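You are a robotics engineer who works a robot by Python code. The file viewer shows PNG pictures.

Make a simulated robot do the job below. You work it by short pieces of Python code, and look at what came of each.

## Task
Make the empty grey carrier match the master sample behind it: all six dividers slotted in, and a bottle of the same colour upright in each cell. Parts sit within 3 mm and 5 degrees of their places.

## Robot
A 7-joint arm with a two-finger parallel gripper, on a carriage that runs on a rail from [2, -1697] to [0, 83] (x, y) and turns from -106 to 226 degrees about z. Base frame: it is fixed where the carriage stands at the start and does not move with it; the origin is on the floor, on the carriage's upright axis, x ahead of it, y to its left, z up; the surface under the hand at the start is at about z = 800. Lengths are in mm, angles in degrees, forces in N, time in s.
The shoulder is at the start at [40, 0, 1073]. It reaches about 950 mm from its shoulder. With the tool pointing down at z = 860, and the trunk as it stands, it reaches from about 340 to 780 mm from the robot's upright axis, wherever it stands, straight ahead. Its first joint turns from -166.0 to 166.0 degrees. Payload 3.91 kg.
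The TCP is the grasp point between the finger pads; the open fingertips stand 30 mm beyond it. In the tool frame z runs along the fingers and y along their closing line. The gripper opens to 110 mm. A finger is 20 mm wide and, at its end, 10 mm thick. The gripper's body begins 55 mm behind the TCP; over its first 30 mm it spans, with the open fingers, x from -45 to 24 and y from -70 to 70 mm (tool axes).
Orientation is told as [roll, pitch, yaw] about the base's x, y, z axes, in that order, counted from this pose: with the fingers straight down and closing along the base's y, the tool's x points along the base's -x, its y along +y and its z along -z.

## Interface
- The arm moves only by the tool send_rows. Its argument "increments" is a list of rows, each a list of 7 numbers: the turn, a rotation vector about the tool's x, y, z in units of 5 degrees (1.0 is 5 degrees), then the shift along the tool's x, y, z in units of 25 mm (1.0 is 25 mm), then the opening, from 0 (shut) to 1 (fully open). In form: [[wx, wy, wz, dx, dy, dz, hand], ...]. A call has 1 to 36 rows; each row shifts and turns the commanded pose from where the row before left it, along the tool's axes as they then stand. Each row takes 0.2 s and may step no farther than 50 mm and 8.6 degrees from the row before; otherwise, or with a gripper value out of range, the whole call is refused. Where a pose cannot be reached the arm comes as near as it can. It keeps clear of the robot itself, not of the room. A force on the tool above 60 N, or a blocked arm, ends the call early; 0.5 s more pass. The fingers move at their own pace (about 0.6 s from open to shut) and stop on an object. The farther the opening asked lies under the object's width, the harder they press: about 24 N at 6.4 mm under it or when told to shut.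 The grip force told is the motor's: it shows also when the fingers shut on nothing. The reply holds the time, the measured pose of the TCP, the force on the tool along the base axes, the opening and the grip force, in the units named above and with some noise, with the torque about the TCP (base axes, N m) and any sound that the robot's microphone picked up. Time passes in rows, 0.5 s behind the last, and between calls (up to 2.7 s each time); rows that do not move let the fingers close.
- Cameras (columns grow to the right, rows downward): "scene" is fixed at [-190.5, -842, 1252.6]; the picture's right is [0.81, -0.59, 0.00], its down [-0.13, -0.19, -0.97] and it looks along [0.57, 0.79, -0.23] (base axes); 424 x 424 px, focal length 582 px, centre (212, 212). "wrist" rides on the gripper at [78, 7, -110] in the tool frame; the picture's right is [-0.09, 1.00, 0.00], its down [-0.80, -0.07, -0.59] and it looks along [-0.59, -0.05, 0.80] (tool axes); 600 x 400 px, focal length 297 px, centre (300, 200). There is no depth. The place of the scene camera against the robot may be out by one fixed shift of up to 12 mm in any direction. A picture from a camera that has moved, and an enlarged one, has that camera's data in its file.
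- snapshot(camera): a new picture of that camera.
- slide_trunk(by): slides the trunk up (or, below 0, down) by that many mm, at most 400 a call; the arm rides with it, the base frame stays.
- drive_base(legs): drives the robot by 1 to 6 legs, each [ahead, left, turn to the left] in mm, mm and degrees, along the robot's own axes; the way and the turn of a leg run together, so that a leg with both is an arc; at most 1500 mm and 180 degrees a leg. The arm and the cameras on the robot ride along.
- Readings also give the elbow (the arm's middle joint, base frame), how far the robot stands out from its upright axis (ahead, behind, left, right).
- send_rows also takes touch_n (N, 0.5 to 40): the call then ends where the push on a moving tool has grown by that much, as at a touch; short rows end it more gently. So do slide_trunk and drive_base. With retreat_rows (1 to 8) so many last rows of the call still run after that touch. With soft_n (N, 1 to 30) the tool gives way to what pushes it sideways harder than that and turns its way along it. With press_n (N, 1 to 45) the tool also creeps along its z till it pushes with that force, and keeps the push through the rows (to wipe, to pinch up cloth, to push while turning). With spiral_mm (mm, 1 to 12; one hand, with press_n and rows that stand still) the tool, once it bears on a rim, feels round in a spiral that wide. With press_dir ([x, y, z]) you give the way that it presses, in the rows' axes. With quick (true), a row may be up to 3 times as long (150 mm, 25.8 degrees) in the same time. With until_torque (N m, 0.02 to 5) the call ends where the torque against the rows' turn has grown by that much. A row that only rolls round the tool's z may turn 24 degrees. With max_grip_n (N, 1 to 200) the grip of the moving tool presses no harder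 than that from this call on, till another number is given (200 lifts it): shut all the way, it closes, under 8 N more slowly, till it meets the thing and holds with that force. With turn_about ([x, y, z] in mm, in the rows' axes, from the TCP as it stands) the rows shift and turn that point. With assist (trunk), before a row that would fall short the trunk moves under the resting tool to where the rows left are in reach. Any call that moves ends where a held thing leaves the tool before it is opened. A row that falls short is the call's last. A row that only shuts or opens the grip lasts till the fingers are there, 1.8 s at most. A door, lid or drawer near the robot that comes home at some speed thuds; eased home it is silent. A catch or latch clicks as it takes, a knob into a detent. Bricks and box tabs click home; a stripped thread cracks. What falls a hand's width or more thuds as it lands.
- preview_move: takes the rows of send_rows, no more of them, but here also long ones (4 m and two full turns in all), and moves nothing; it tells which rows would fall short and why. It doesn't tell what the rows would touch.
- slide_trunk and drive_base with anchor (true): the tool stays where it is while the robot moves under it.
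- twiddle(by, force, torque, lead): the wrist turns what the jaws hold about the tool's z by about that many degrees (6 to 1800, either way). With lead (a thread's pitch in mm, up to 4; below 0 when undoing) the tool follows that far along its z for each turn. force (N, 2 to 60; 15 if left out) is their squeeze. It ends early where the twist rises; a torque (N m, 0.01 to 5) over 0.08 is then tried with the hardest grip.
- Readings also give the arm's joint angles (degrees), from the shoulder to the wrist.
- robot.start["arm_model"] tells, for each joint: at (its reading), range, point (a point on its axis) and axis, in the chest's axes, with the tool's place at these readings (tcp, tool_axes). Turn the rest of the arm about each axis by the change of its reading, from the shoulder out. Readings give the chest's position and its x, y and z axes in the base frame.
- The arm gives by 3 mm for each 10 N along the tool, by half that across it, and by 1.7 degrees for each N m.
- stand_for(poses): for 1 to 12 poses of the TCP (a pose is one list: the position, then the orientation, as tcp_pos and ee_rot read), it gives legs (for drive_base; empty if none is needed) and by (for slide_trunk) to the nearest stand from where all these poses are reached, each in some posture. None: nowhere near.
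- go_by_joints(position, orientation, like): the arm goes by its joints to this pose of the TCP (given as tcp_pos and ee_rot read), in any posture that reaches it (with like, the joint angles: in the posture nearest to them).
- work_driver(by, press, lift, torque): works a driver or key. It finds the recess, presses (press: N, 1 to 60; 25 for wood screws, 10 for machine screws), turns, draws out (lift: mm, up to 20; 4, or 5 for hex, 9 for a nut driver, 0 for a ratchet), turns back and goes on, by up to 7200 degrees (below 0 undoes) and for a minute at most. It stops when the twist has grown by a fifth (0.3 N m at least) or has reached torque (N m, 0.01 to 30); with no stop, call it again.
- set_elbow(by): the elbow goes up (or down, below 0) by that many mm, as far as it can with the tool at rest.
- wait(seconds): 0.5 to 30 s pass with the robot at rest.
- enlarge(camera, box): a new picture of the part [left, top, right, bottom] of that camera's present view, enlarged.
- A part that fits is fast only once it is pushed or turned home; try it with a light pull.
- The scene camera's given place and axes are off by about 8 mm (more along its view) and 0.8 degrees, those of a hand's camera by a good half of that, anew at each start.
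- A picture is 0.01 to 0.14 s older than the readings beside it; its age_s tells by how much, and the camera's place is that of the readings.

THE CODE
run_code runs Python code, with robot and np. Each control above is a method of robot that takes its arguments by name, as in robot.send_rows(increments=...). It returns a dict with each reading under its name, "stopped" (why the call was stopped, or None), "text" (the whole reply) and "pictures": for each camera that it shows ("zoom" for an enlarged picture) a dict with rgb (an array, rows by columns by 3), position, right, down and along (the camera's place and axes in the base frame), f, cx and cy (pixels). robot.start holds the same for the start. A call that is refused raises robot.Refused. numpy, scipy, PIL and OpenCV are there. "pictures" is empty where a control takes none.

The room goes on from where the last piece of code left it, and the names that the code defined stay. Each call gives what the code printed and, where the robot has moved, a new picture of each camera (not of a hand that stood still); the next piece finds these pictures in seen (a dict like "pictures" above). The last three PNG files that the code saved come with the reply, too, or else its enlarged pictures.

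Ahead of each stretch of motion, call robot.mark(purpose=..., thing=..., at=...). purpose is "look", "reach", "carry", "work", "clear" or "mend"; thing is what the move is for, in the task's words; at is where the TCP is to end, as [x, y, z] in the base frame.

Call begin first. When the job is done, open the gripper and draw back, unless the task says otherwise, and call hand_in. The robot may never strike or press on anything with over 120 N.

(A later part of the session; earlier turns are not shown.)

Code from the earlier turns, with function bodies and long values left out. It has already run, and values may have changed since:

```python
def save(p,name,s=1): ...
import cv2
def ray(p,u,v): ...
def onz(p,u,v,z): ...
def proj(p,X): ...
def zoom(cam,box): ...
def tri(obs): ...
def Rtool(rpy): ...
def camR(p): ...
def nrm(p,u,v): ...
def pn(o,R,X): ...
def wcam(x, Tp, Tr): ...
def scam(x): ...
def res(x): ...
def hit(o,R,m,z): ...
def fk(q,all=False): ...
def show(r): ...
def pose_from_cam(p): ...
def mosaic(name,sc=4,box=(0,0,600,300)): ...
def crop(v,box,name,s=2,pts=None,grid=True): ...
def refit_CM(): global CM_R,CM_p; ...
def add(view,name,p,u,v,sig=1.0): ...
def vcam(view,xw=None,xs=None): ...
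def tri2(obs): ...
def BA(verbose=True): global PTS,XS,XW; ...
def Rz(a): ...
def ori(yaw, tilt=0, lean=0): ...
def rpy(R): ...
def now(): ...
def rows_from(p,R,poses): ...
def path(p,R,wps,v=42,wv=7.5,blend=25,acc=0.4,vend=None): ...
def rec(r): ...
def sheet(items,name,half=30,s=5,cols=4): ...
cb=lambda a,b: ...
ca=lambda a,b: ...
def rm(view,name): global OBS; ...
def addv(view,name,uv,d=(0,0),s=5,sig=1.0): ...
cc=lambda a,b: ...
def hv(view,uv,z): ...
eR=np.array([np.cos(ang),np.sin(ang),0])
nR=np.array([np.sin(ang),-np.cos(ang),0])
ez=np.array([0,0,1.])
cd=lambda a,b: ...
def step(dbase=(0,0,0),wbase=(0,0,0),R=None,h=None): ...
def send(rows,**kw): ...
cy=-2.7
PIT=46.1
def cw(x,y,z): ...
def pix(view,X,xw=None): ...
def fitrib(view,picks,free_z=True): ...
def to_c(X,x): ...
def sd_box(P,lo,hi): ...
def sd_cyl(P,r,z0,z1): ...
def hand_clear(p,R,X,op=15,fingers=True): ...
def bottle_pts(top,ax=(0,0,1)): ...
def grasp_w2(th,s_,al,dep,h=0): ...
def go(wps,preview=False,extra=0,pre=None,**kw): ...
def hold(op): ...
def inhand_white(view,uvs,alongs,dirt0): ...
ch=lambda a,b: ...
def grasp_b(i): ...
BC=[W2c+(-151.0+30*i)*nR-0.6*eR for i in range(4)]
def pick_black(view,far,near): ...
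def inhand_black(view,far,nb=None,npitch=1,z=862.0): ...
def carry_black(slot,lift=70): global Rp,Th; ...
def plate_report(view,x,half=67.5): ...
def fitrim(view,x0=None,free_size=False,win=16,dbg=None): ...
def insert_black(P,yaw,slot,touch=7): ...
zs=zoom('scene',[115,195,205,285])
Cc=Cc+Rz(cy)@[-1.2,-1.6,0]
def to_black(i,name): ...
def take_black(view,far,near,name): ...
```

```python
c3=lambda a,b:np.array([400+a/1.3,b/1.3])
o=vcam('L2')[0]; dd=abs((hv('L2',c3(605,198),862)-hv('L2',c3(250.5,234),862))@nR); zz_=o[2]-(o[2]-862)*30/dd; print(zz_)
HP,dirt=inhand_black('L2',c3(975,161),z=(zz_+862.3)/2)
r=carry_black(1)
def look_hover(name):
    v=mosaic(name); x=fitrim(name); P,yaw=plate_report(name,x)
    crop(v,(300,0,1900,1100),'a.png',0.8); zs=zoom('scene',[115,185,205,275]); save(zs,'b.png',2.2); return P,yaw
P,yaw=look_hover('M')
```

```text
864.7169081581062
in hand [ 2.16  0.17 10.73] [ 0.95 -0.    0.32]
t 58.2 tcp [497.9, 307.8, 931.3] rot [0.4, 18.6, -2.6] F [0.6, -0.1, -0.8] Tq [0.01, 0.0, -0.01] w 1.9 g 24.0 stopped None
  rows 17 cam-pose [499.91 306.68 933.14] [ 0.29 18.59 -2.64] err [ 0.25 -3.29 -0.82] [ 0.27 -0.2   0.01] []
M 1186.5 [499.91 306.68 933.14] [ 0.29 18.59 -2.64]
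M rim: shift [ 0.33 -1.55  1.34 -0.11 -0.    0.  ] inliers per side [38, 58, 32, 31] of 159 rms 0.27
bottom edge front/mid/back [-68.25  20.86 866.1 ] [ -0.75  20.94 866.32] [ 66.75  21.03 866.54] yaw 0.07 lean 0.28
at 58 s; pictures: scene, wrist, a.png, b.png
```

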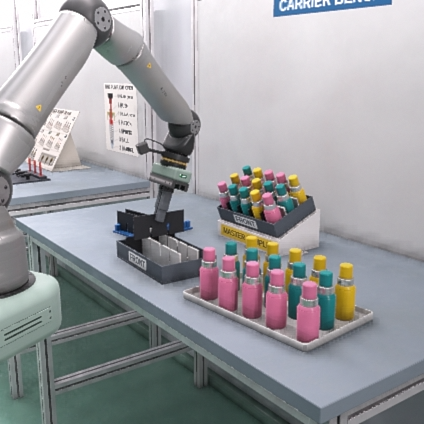

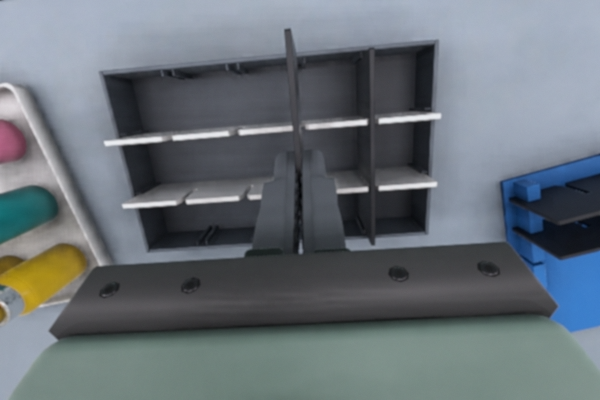

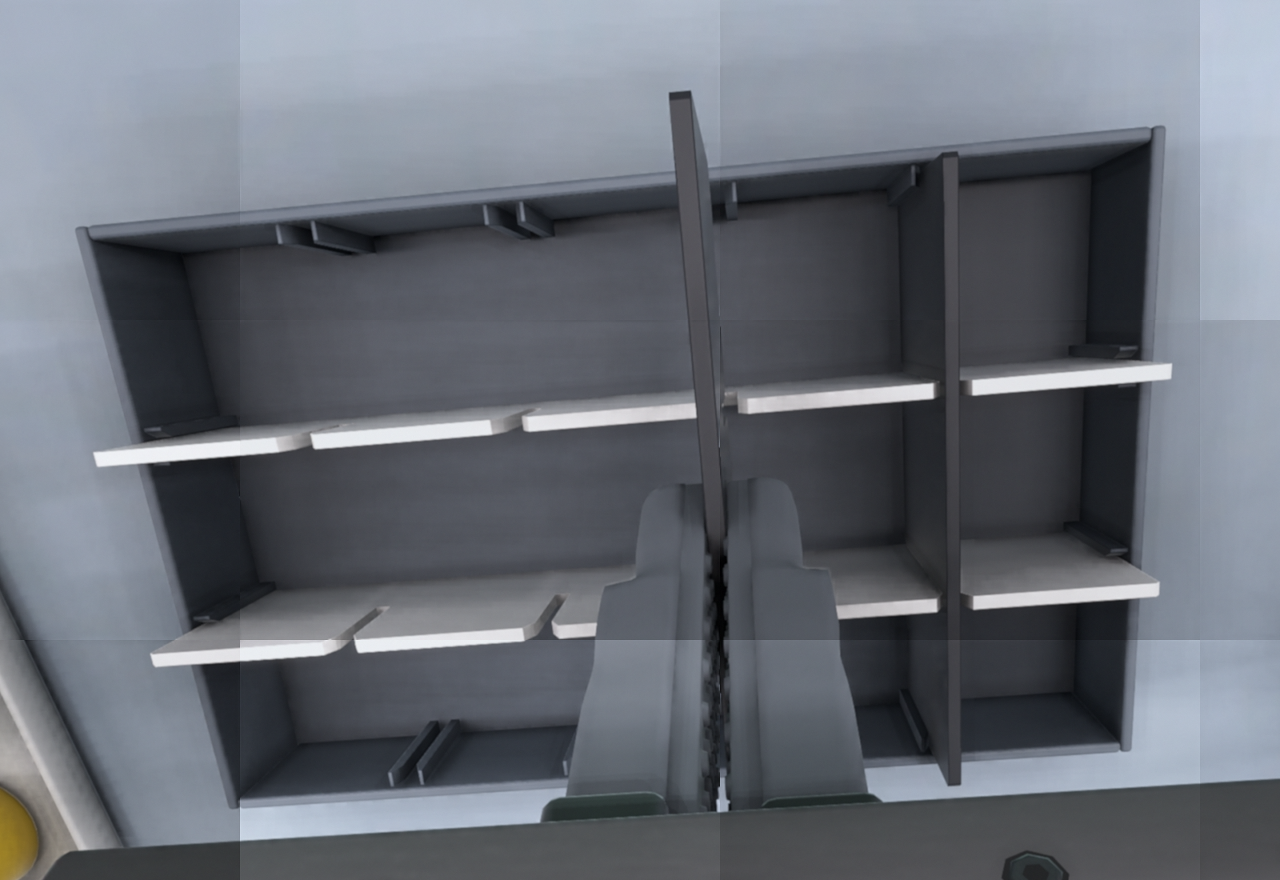

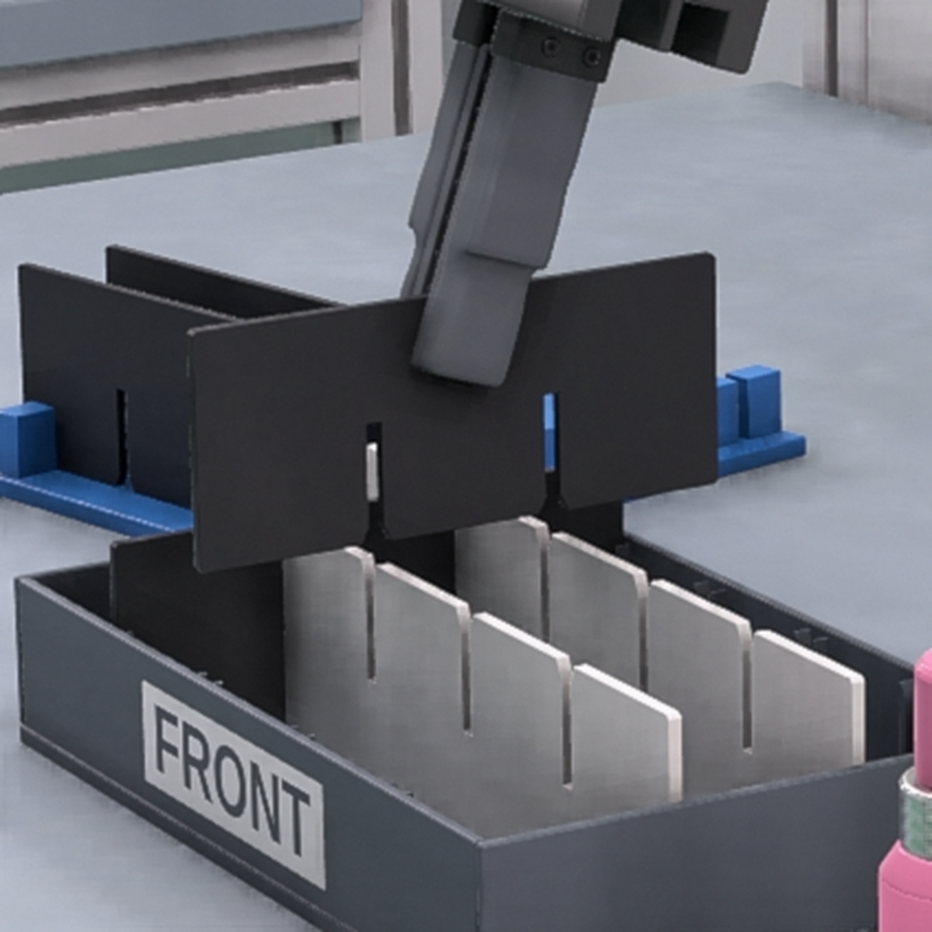

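```python
P[0]=-0.4
r=insert_black(P,yaw,1)
zs=zoom('scene',[115,195,205,285]); save(zs,'b.png',2.2)
```

```text
t 61.9 tcp [498.6, 312.4, 871.4] rot [0.4, 18.7, -2.6] F [-0.8, -0.2, 1.2] Tq [-0.02, 0.03, 0.02] w 1.9 g 24.0 stopped stopped in row 15: the force on the tool changed by as much as was asked; the commanded pose now lies on the row's line, as far along as the tool got
  cam-pose [500.   310.87 871.83] [ 0.25 18.77 -2.72] []
went down 61.31471936108369 of 61.8196517565699 rows 15
at 62 s; pictures: scene, wrist, b.png
```

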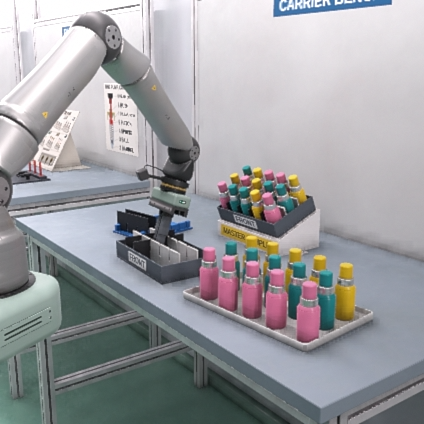

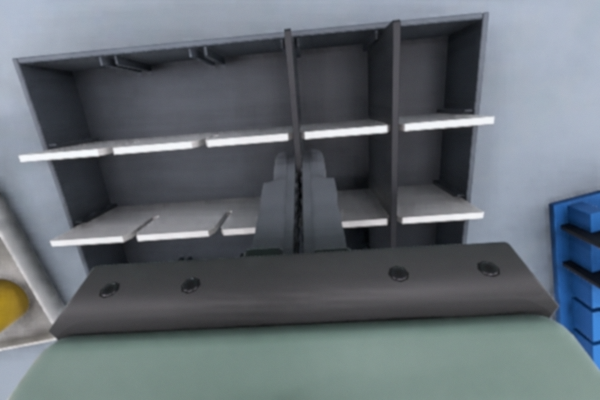

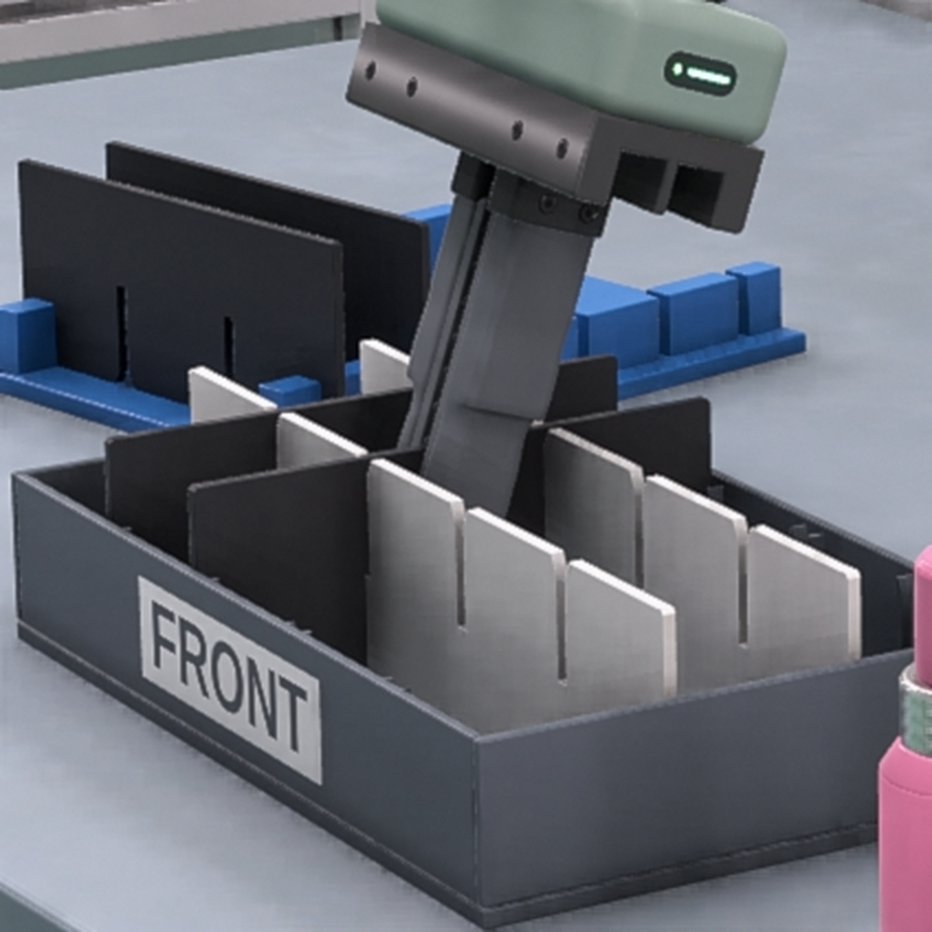

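```python
to_black(1,'N')
p1=zoom('wrist',[240,10,340,77])
r=robot.wait(seconds=0.5); show(r)
p2=zoom('wrist',[240,10,340,77])
g1,g2=[cv2.cvtColor(p['rgb'],cv2.COLOR_RGB2GRAY).astype(np.float32) for p in (p1,p2)]
print(cv2.phaseCorrelate(g1,g2,cv2.createHanningWindow((600,400),cv2.CV_32F)),p1['position'],p2['position'])
```

```text
t 62.5 tcp [498.5, 312.4, 871.4] rot [0.4, 18.7, -2.6] F [-0.4, -0.3, -0.3] Tq [0.01, -0.01, 0.01] w 17.1 g 0.0 stopped None
  cam-pose [499.99 310.98 871.72] [ 0.26 18.77 -2.71] ['mean force: [-0.11, -0.26, 0.42]']
t 65.9 tcp [579.8, 551.0, 912.0] rot [-0.1, 18.8, -79.9] F [-0.5, -0.4, -0.3] Tq [0.01, -0.01, 0.0] w 17.1 g 0.0 stopped None
  rows 15 cam-pose [579.85 550.86 911.41] [ -0.28  18.88 -79.95] err [-1.3   1.83  0.04] [-0.16  0.24  0.19] []
N 1186.5 [579.85 550.86 911.41] [ -0.28  18.88 -79.95]
predicted [779.71 194.13] [840.62 991.23]
t 66.4 tcp [579.6, 550.8, 912.1] rot [-0.1, 19.0, -79.8] F [-1.1, 1.0, 0.3] Tq [-0.01, 0.02, -0.03] w 17.1 g 0.1 stopped None
((1.5985857387673832, -0.21991870336850639), 0.8465898785909017) [ 580.6  589.8 1040.7] [ 580.9  589.8 1041.2]
at 66 s; pictures: scene, wrist, a.png
```

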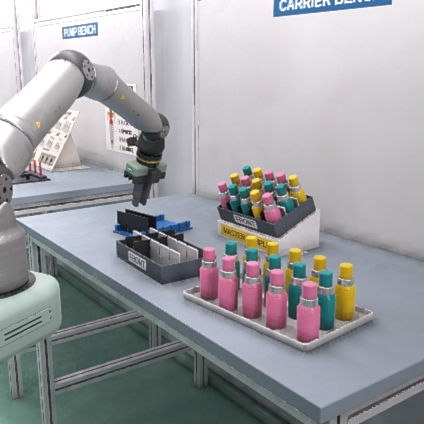

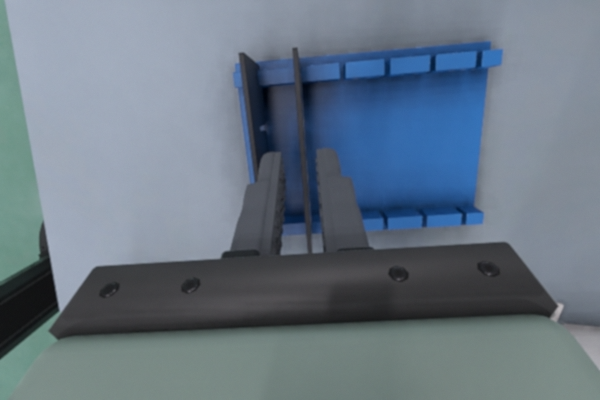

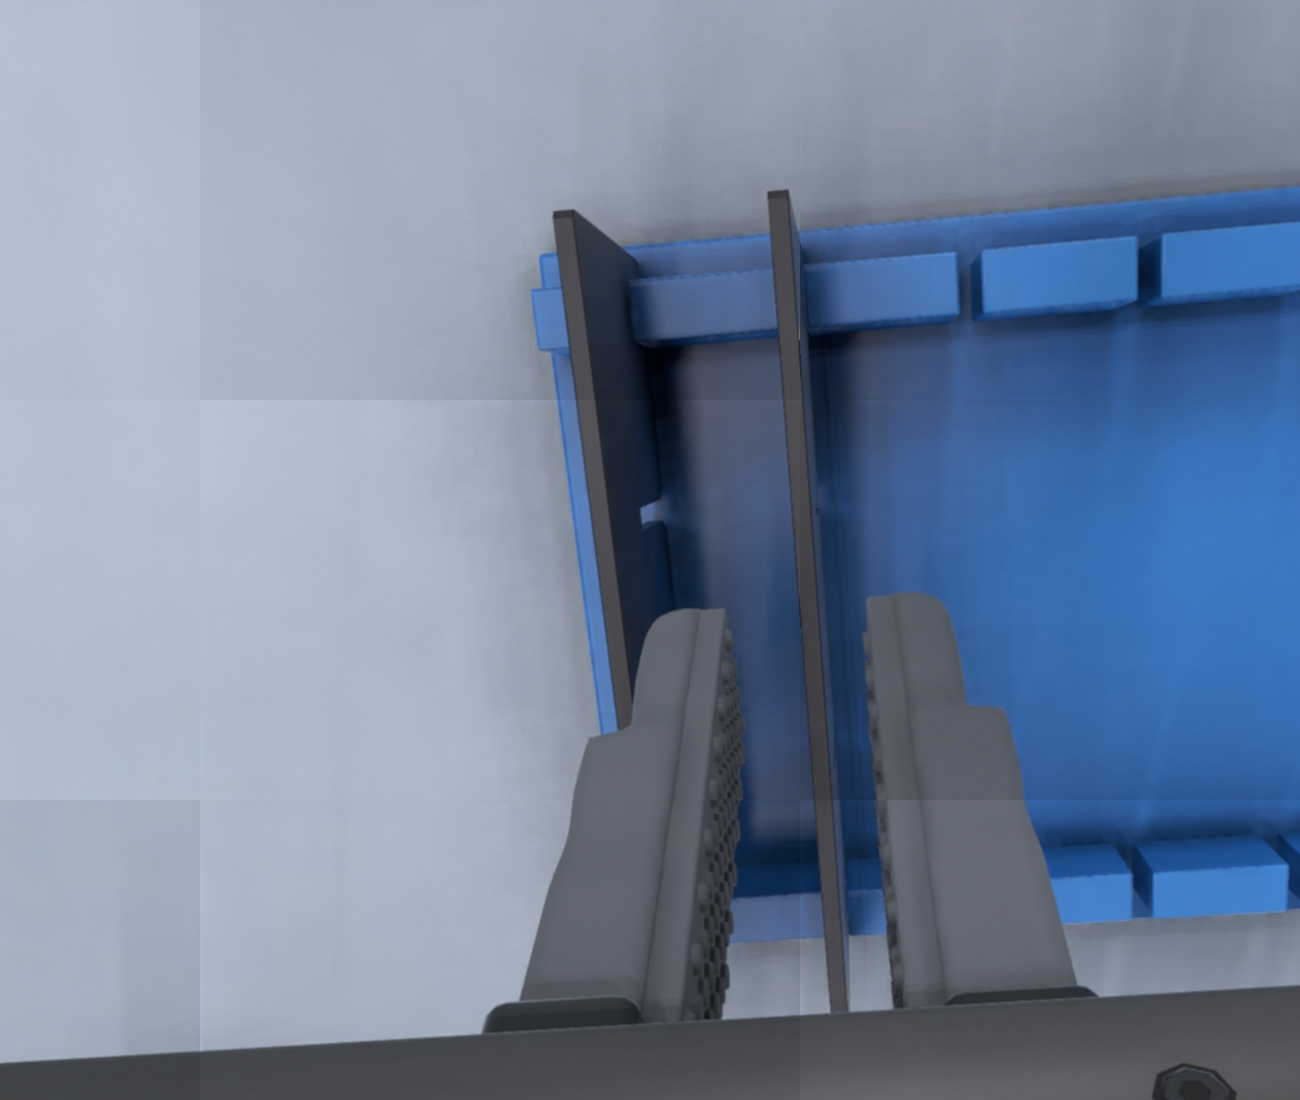

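```python
take_black('N',(779.3,193.5),(839.3,1000),'N2')
```

```text
centre [579.76 555.74 862.  ] -121.20546687132915 -0.5166295933799532 heading 99.81760281471803
[  0.7   -2.16 -40.44] -0.33873714406507816
t 68.2 tcp [580.9, 547.9, 869.9] rot [0.3, 18.6, -80.1] F [0.2, 0.7, -0.1] Tq [0.01, -0.02, 0.05] w 1.9 g 23.9 stopped None
  cam-pose [581.81 547.1  870.32] [  0.29  18.63 -80.11] ['mean force: [0.23, 0.06, 0.16]']
N2 1186.5 [581.81 547.1  870.32] [  0.29  18.63 -80.11]
at 68 s; pictures: scene, wrist, a.png
```

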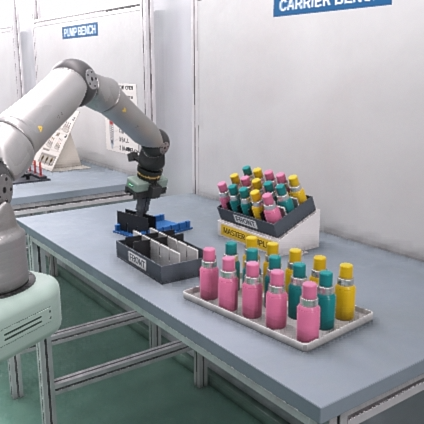

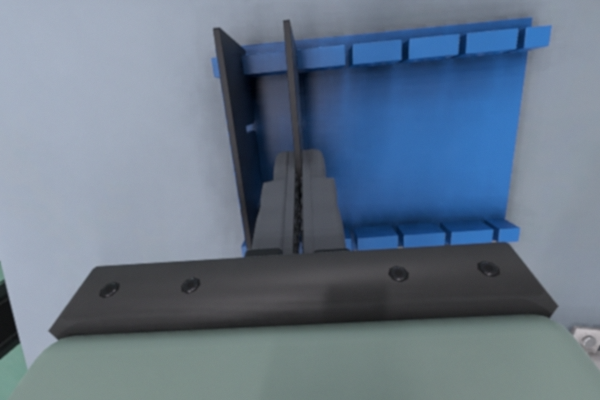

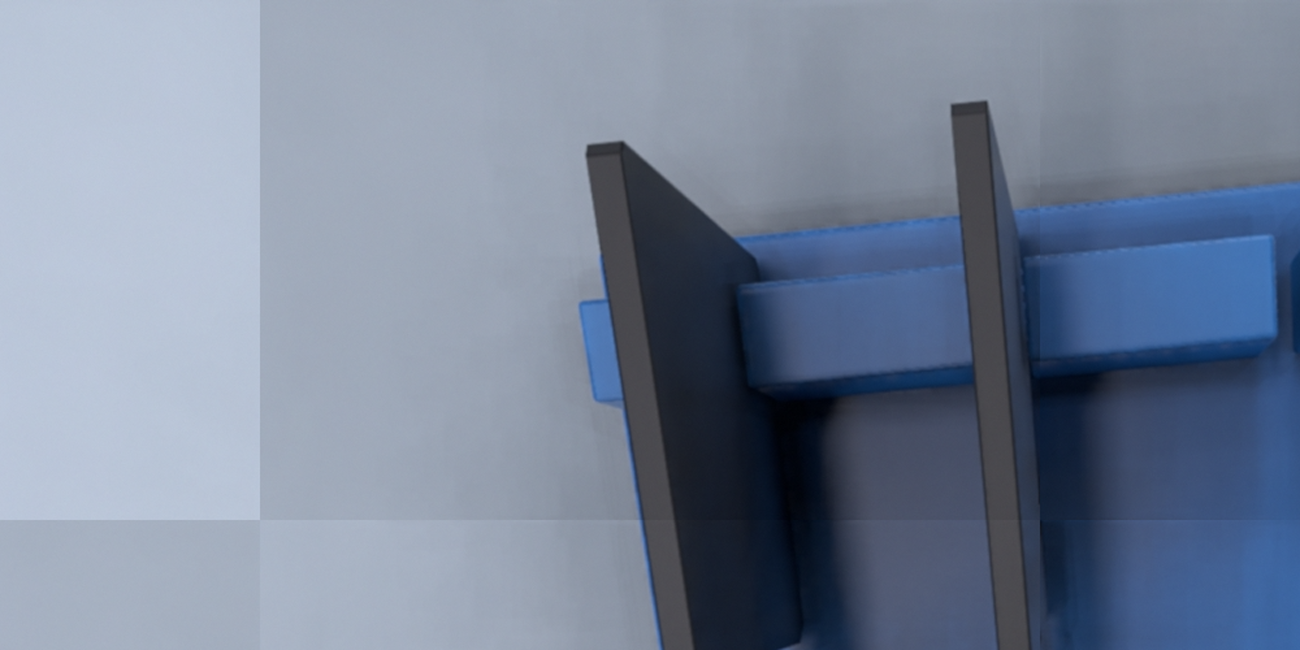

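```python
HP,dirt=inhand_black('N2',c3(969.5,115),z=862.2)
r=carry_black(2)
P,yaw=look_hover('O')
```

```text
in hand [ 5.4   0.11 10.39] [ 0.95 -0.    0.32]
t 72.2 tcp [498.7, 262.8, 932.3] rot [0.4, 18.8, -2.8] F [0.0, 0.2, 0.3] Tq [0.0, -0.04, 0.0] w 1.9 g 23.9 stopped None
  rows 18 cam-pose [500.26 263.36 932.51] [ 0.3  18.78 -2.86] err [-0.16 -0.41 -0.1 ] [ 0.29  0.14 -0.2 ] []
O 1186.5 [500.26 263.36 932.51] [ 0.3  18.78 -2.86]
O rim: shift [ 0.46  0.62  0.74 -0.13 -0.    0.  ] inliers per side [29, 56, 37, 19] of 141 rms 0.31
bottom edge front/mid/back [-69.22 -24.3  867.86] [ -1.72 -24.45 867.68] [ 65.78 -24.59 867.5 ] yaw -0.12 lean 0.28
at 72 s; pictures: scene, wrist, a.png, b.png
```

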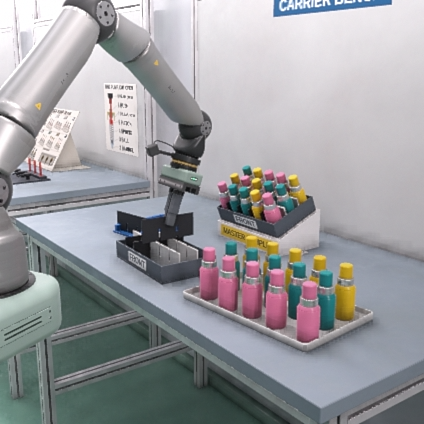

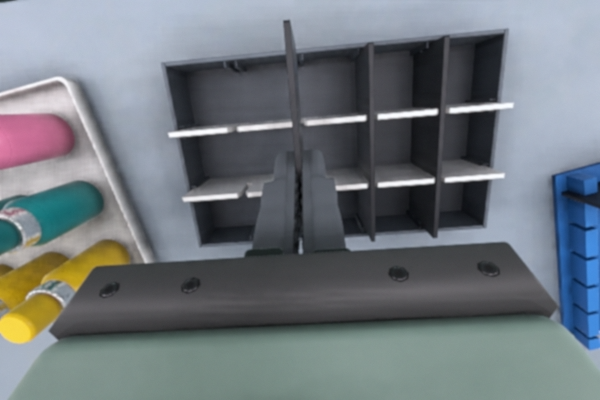

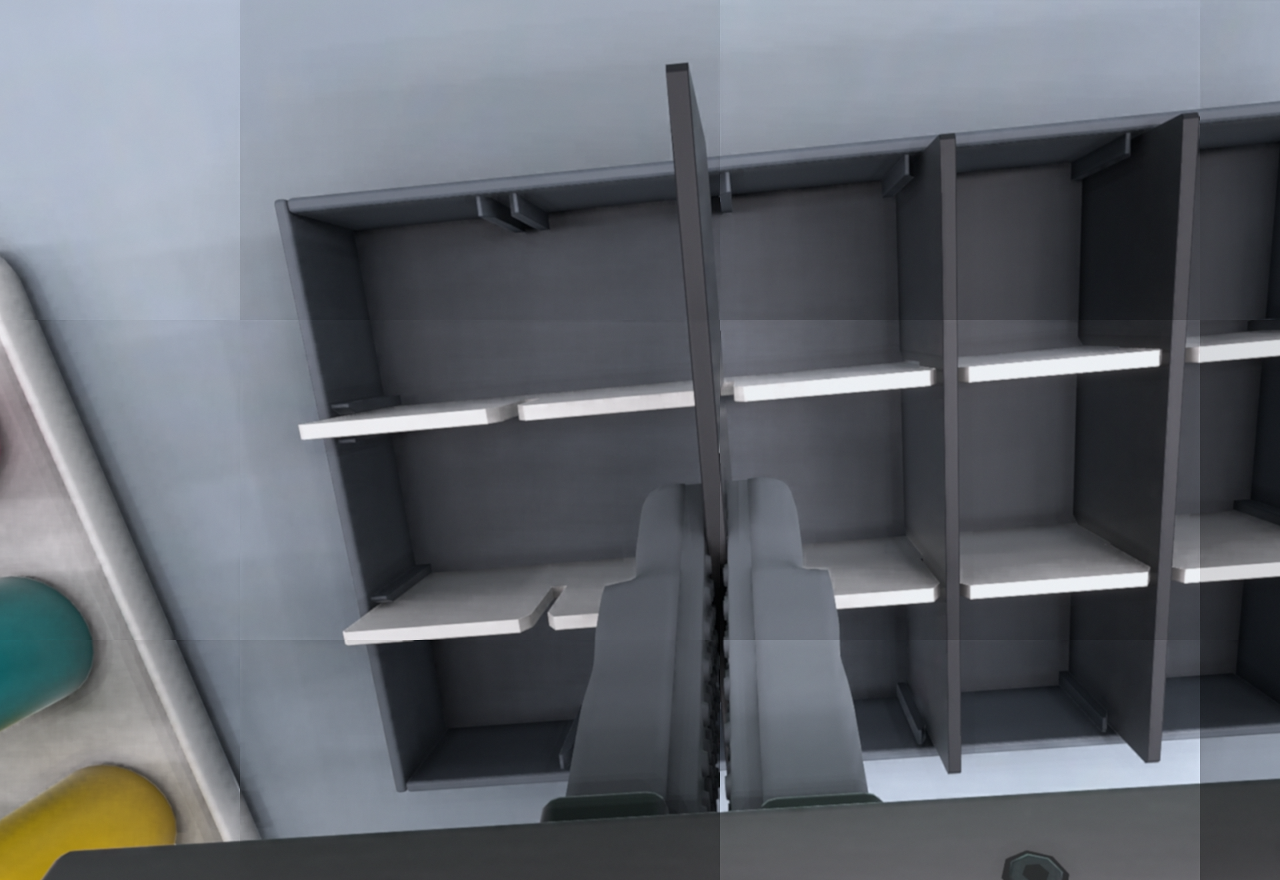

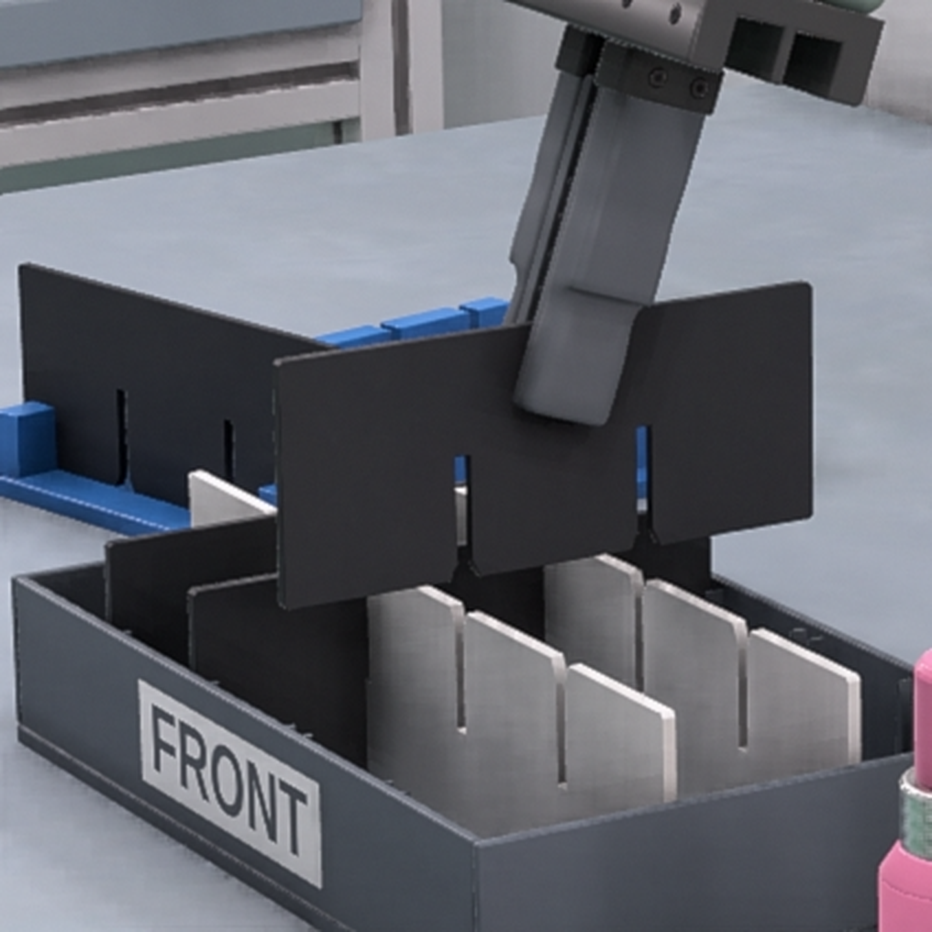

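```python
P[0]*=0.85; P[1]+=0.3
r=insert_black(P,yaw,2)
zs=zoom('scene',[115,195,205,285]); save(zs,'b.png',2.2)
```

```text
t 74.4 tcp [500.9, 264.9, 905.0] rot [0.3, 18.9, -2.4] F [-0.5, -0.3, -0.7] Tq [0.05, 0.0, 0.01] w 1.9 g 23.9 stopped stopped in row 8: the force on the tool changed by as much as was asked; the commanded pose now lies on the row's line, as far along as the tool got
  cam-pose [500.27 266.17 904.97] [ 0.29 18.85 -2.38] []
went down 27.547613843528097 of 63.1795995202375 rows 16
at 74 s; pictures: scene, wrist, b.png
```

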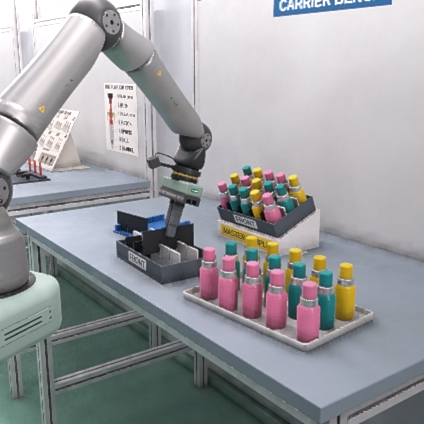

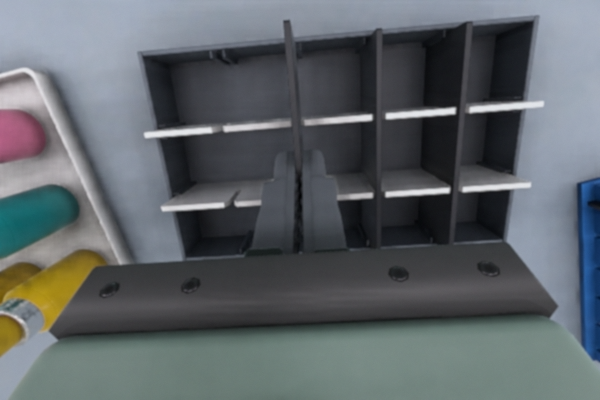

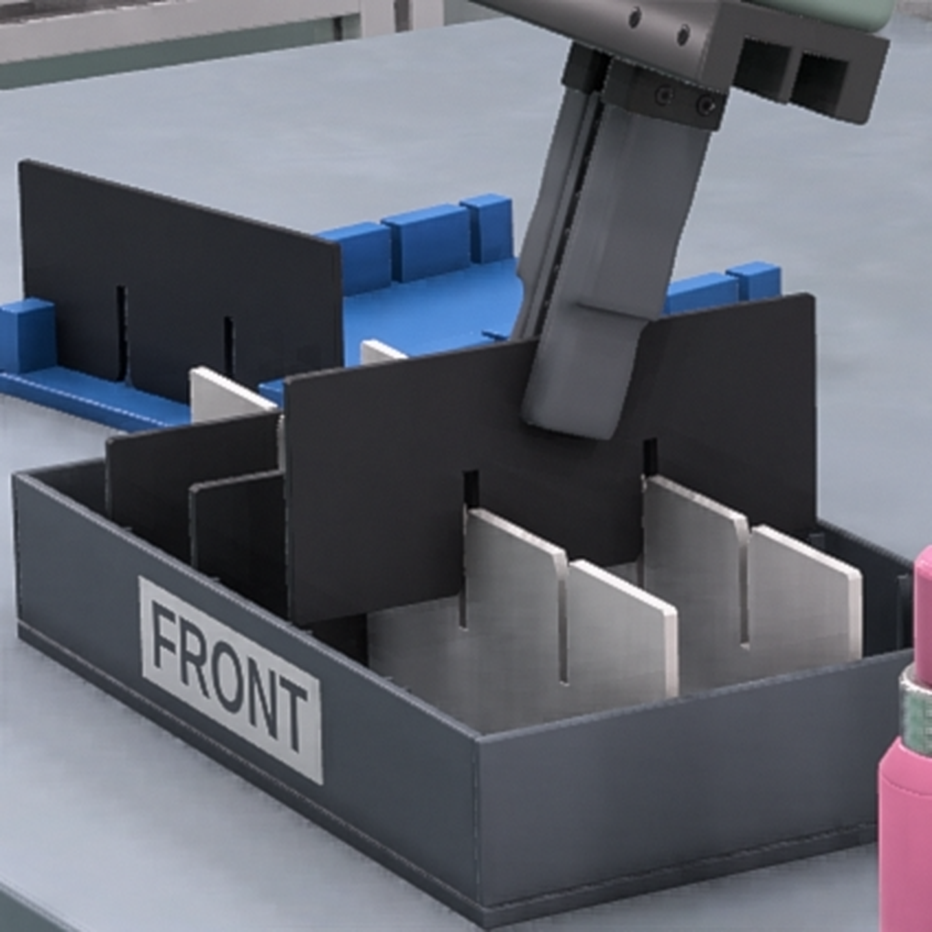

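```python
v=mosaic('O2'); x=fitrim('O2'); P,yaw=plate_report('O2',x)
crop(v,(1000,40,1400,600),'a.png',2)
save(zoom('scene',[135,240,160,265]),'b.png',1.6); save(zoom('scene',[180,230,205,255]),'c.png',1.6)
```

```text
O2 1186.5 [500.27 266.17 904.97] [ 0.29 18.85 -2.38]
O2 rim: shift [-1.62  2.04  0.9  -0.11  0.    0.  ] inliers per side [0, 58, 36, 27] of 123 rms 0.31
bottom edge front/mid/back [-67.36 -23.54 840.25] [  0.14 -23.14 839.99] [ 67.64 -22.75 839.72] yaw 0.34 lean 0.27
at 74 s; pictures: a.png, b.png, c.png
```

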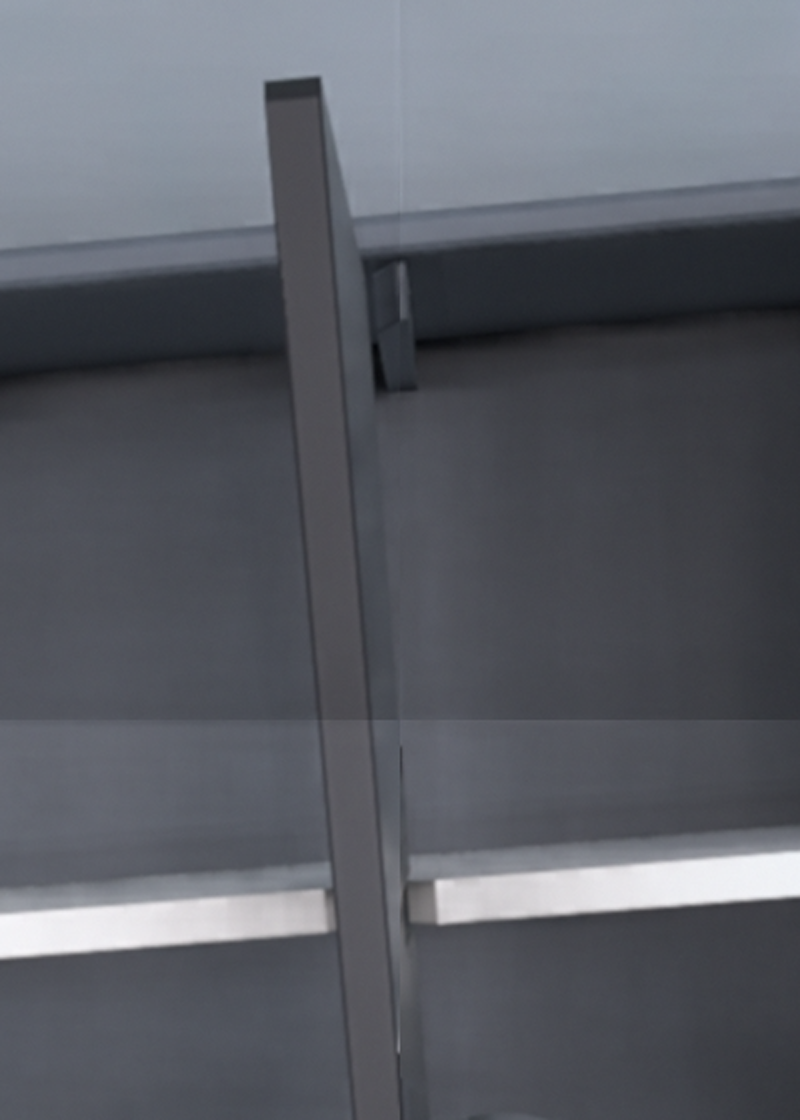

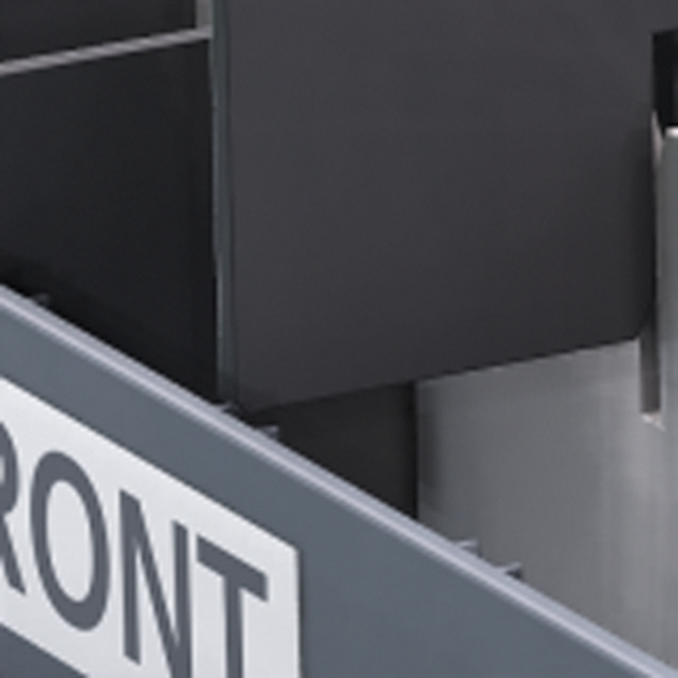

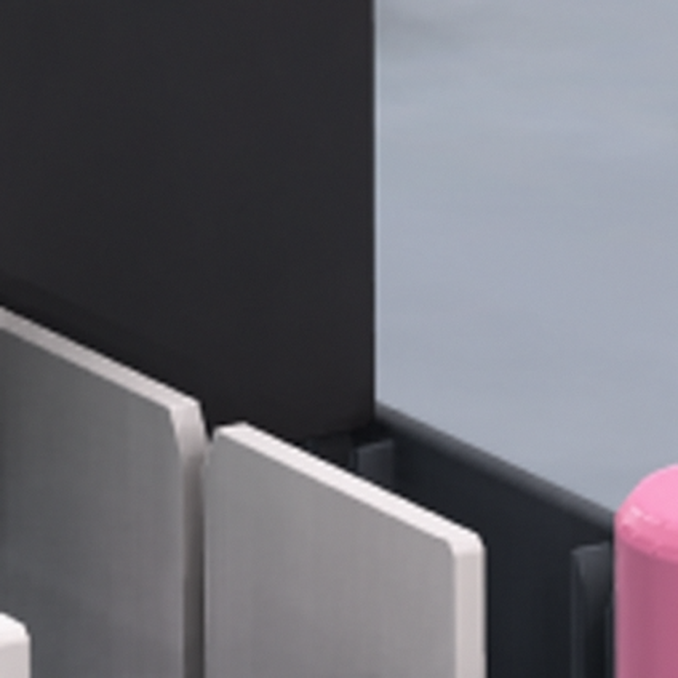

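```python
q,Q=now()
robot.mark(purpose='carry',thing='black short divider',at=(q-[0.8,0,35.5]).tolist())
rows=[step(Rz(cy)@[-0.8,0,0.3],wbase=[0,0,-0.25],R=Q)]+[step([0,0,-a],R=Q) for a in (1.5,2.5,4,5,5,5,5,4,3,2,2)]
r=send(rows,touch_n=7); print(q[2]-now()[0][2])
zs=zoom('scene',[115,195,205,285]); save(zs,'b.png',2.2)
```

```text
t 77.6 tcp [498.4, 263.8, 868.8] rot [0.2, 18.7, -2.8] F [0.5, -0.4, -0.8] Tq [-0.03, -0.05, -0.01] w 1.9 g 23.9 stopped stopped in row 12: the force on the tool changed by as much as was asked; the commanded pose now lies on the row's line, as far along as the tool got
  cam-pose [499.73 265.16 869.51] [ 0.23 18.79 -2.83] []
35.455376749468655
at 78 s; pictures: scene, wrist, b.png
```

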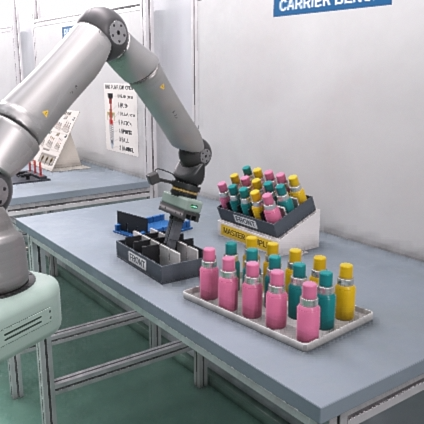

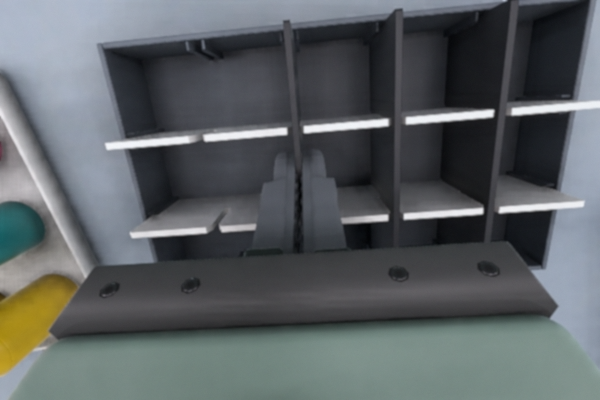

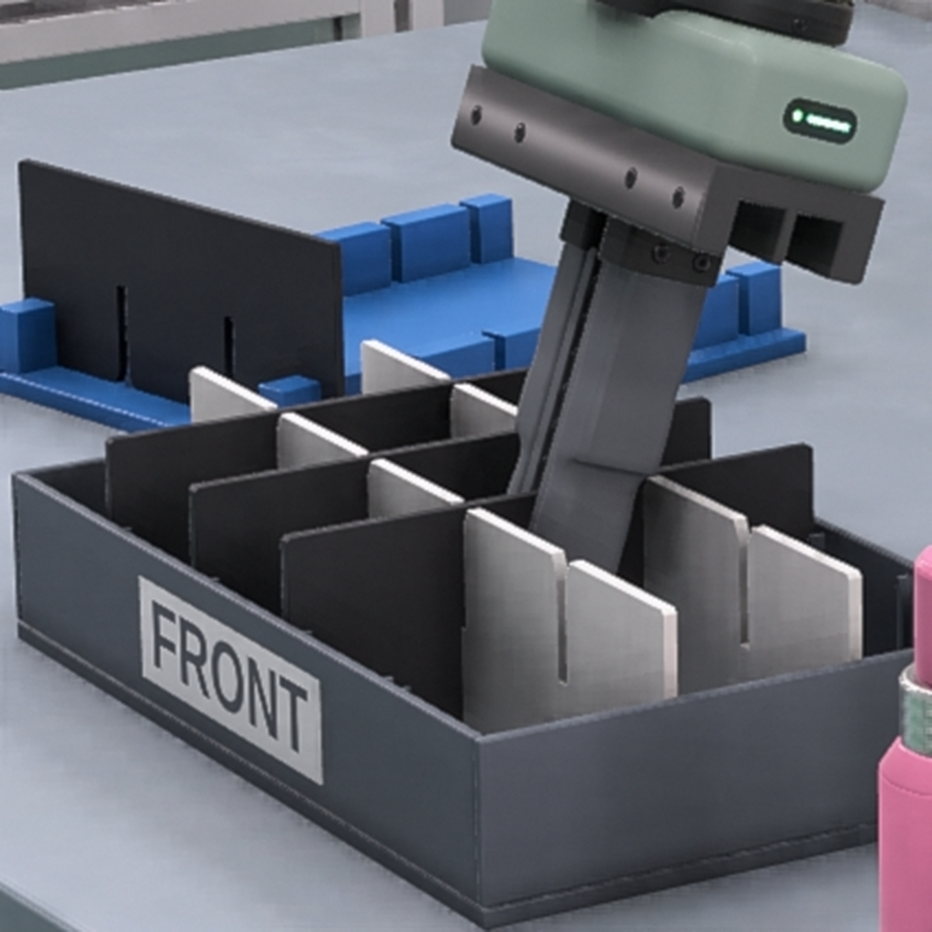

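```python
to_black(0,'Q')
```

```text
t 78.2 tcp [498.3, 263.8, 868.8] rot [0.2, 18.7, -2.8] F [0.8, -0.9, -0.4] Tq [0.0, -0.04, 0.0] w 16.8 g 0.1 stopped None
  cam-pose [499.63 265.14 869.41] [ 0.22 18.79 -2.82] ['mean force: [0.14, 0.17, 0.32]']
t 81.6 tcp [550.0, 544.5, 910.5] rot [0.0, 19.1, -80.2] F [-0.2, 0.4, 0.2] Tq [0.01, 0.0, 0.01] w 16.8 g 0.0 stopped None
  rows 15 cam-pose [549.47 545.09 910.35] [  0.04  19.07 -80.1 ] err [-2.13  1.24 -1.02] [ 0.07 -0.02 -0.06] []
Q 1186.5 [549.47 545.09 910.35] [  0.04  19.07 -80.1 ]
predicted [781.87 190.51] [845.78 992.68]
at 82 s; pictures: scene, wrist, a.png
```

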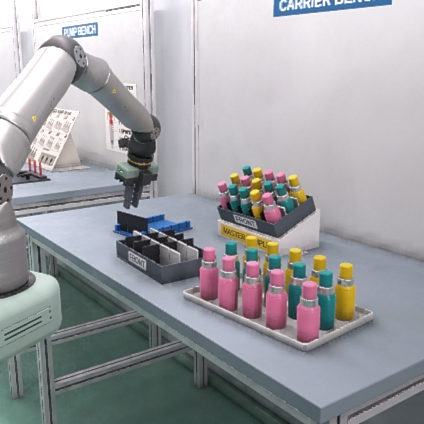

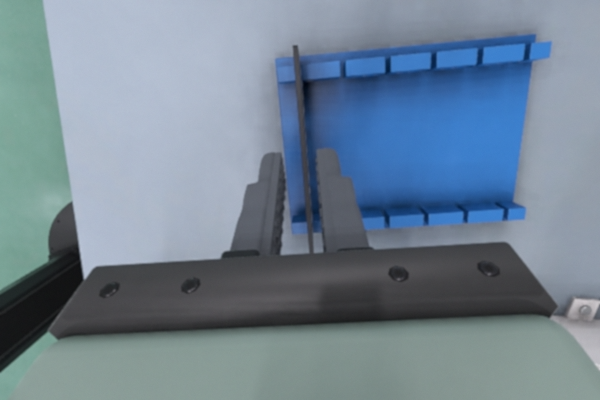

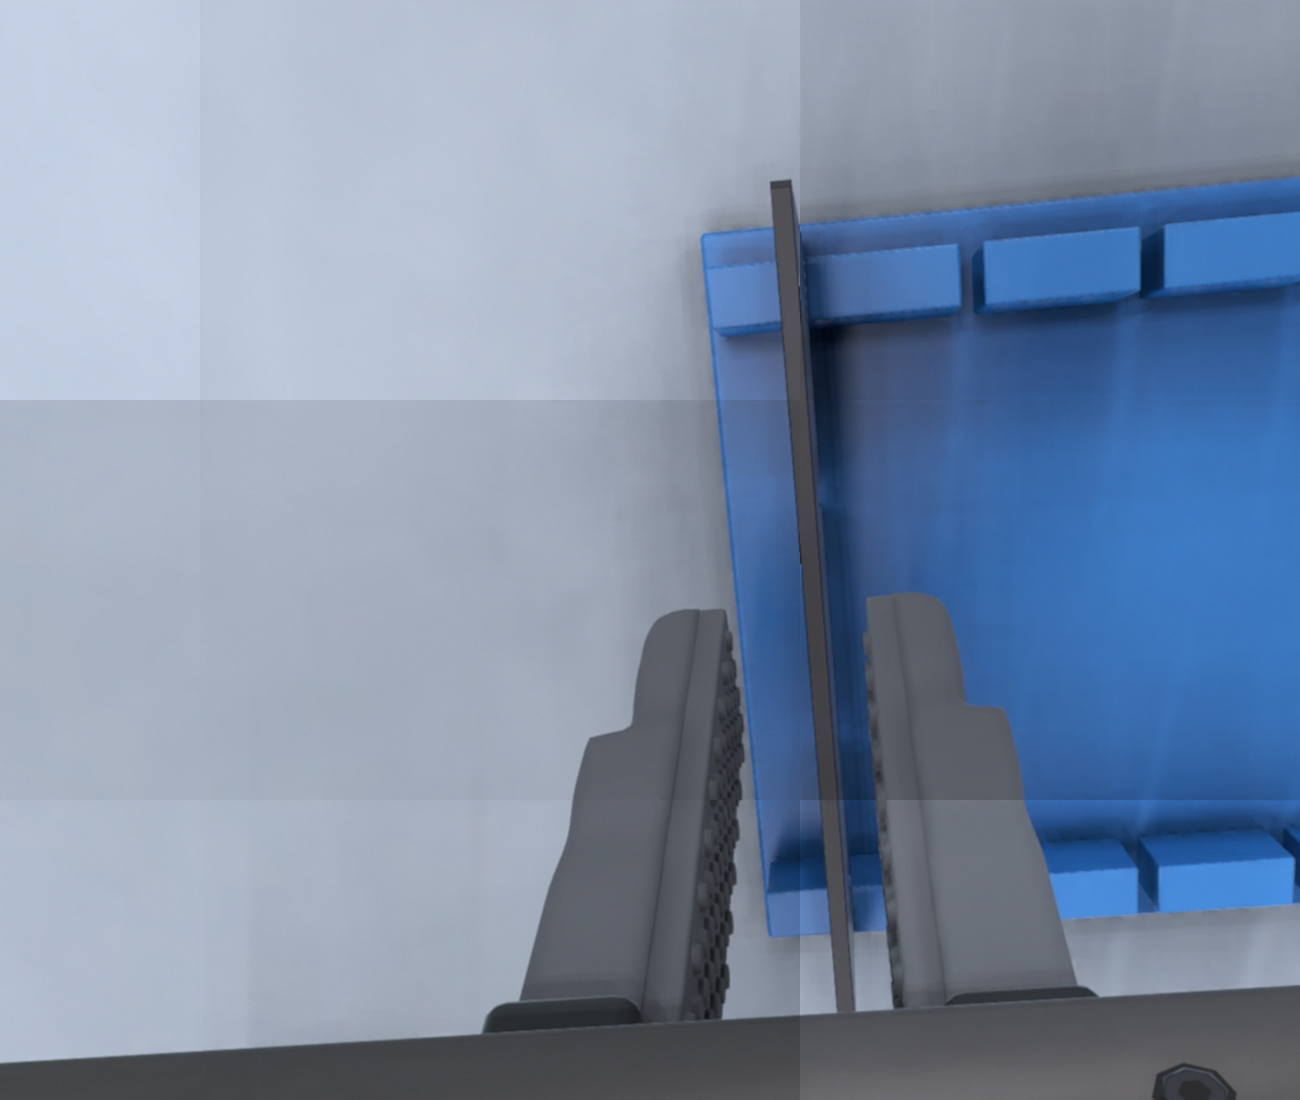

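```python
take_black('Q',(781,183.5),(844.5,1000),'Q2')
```

```text
centre [550.09 551.34 862.  ] -151.1876318944485 0.2765107096554972 heading 99.82561658251394
[  1.76  -0.45 -39.  ] -0.07646368550722116
t 83.5 tcp [551.6, 545.3, 872.1] rot [-0.2, 19.1, -80.1] F [-3.6, -0.3, 0.6] Tq [-0.02, 0.07, -0.02] w 1.9 g 24.1 stopped None
  cam-pose [552.46 544.6  871.85] [ -0.16  19.11 -80.28] ['mean force: [-1.12, -0.25, 0.07]']
Q2 1186.5 [552.46 544.6  871.85] [ -0.16  19.11 -80.28]
at 84 s; pictures: scene, wrist, a.png
```

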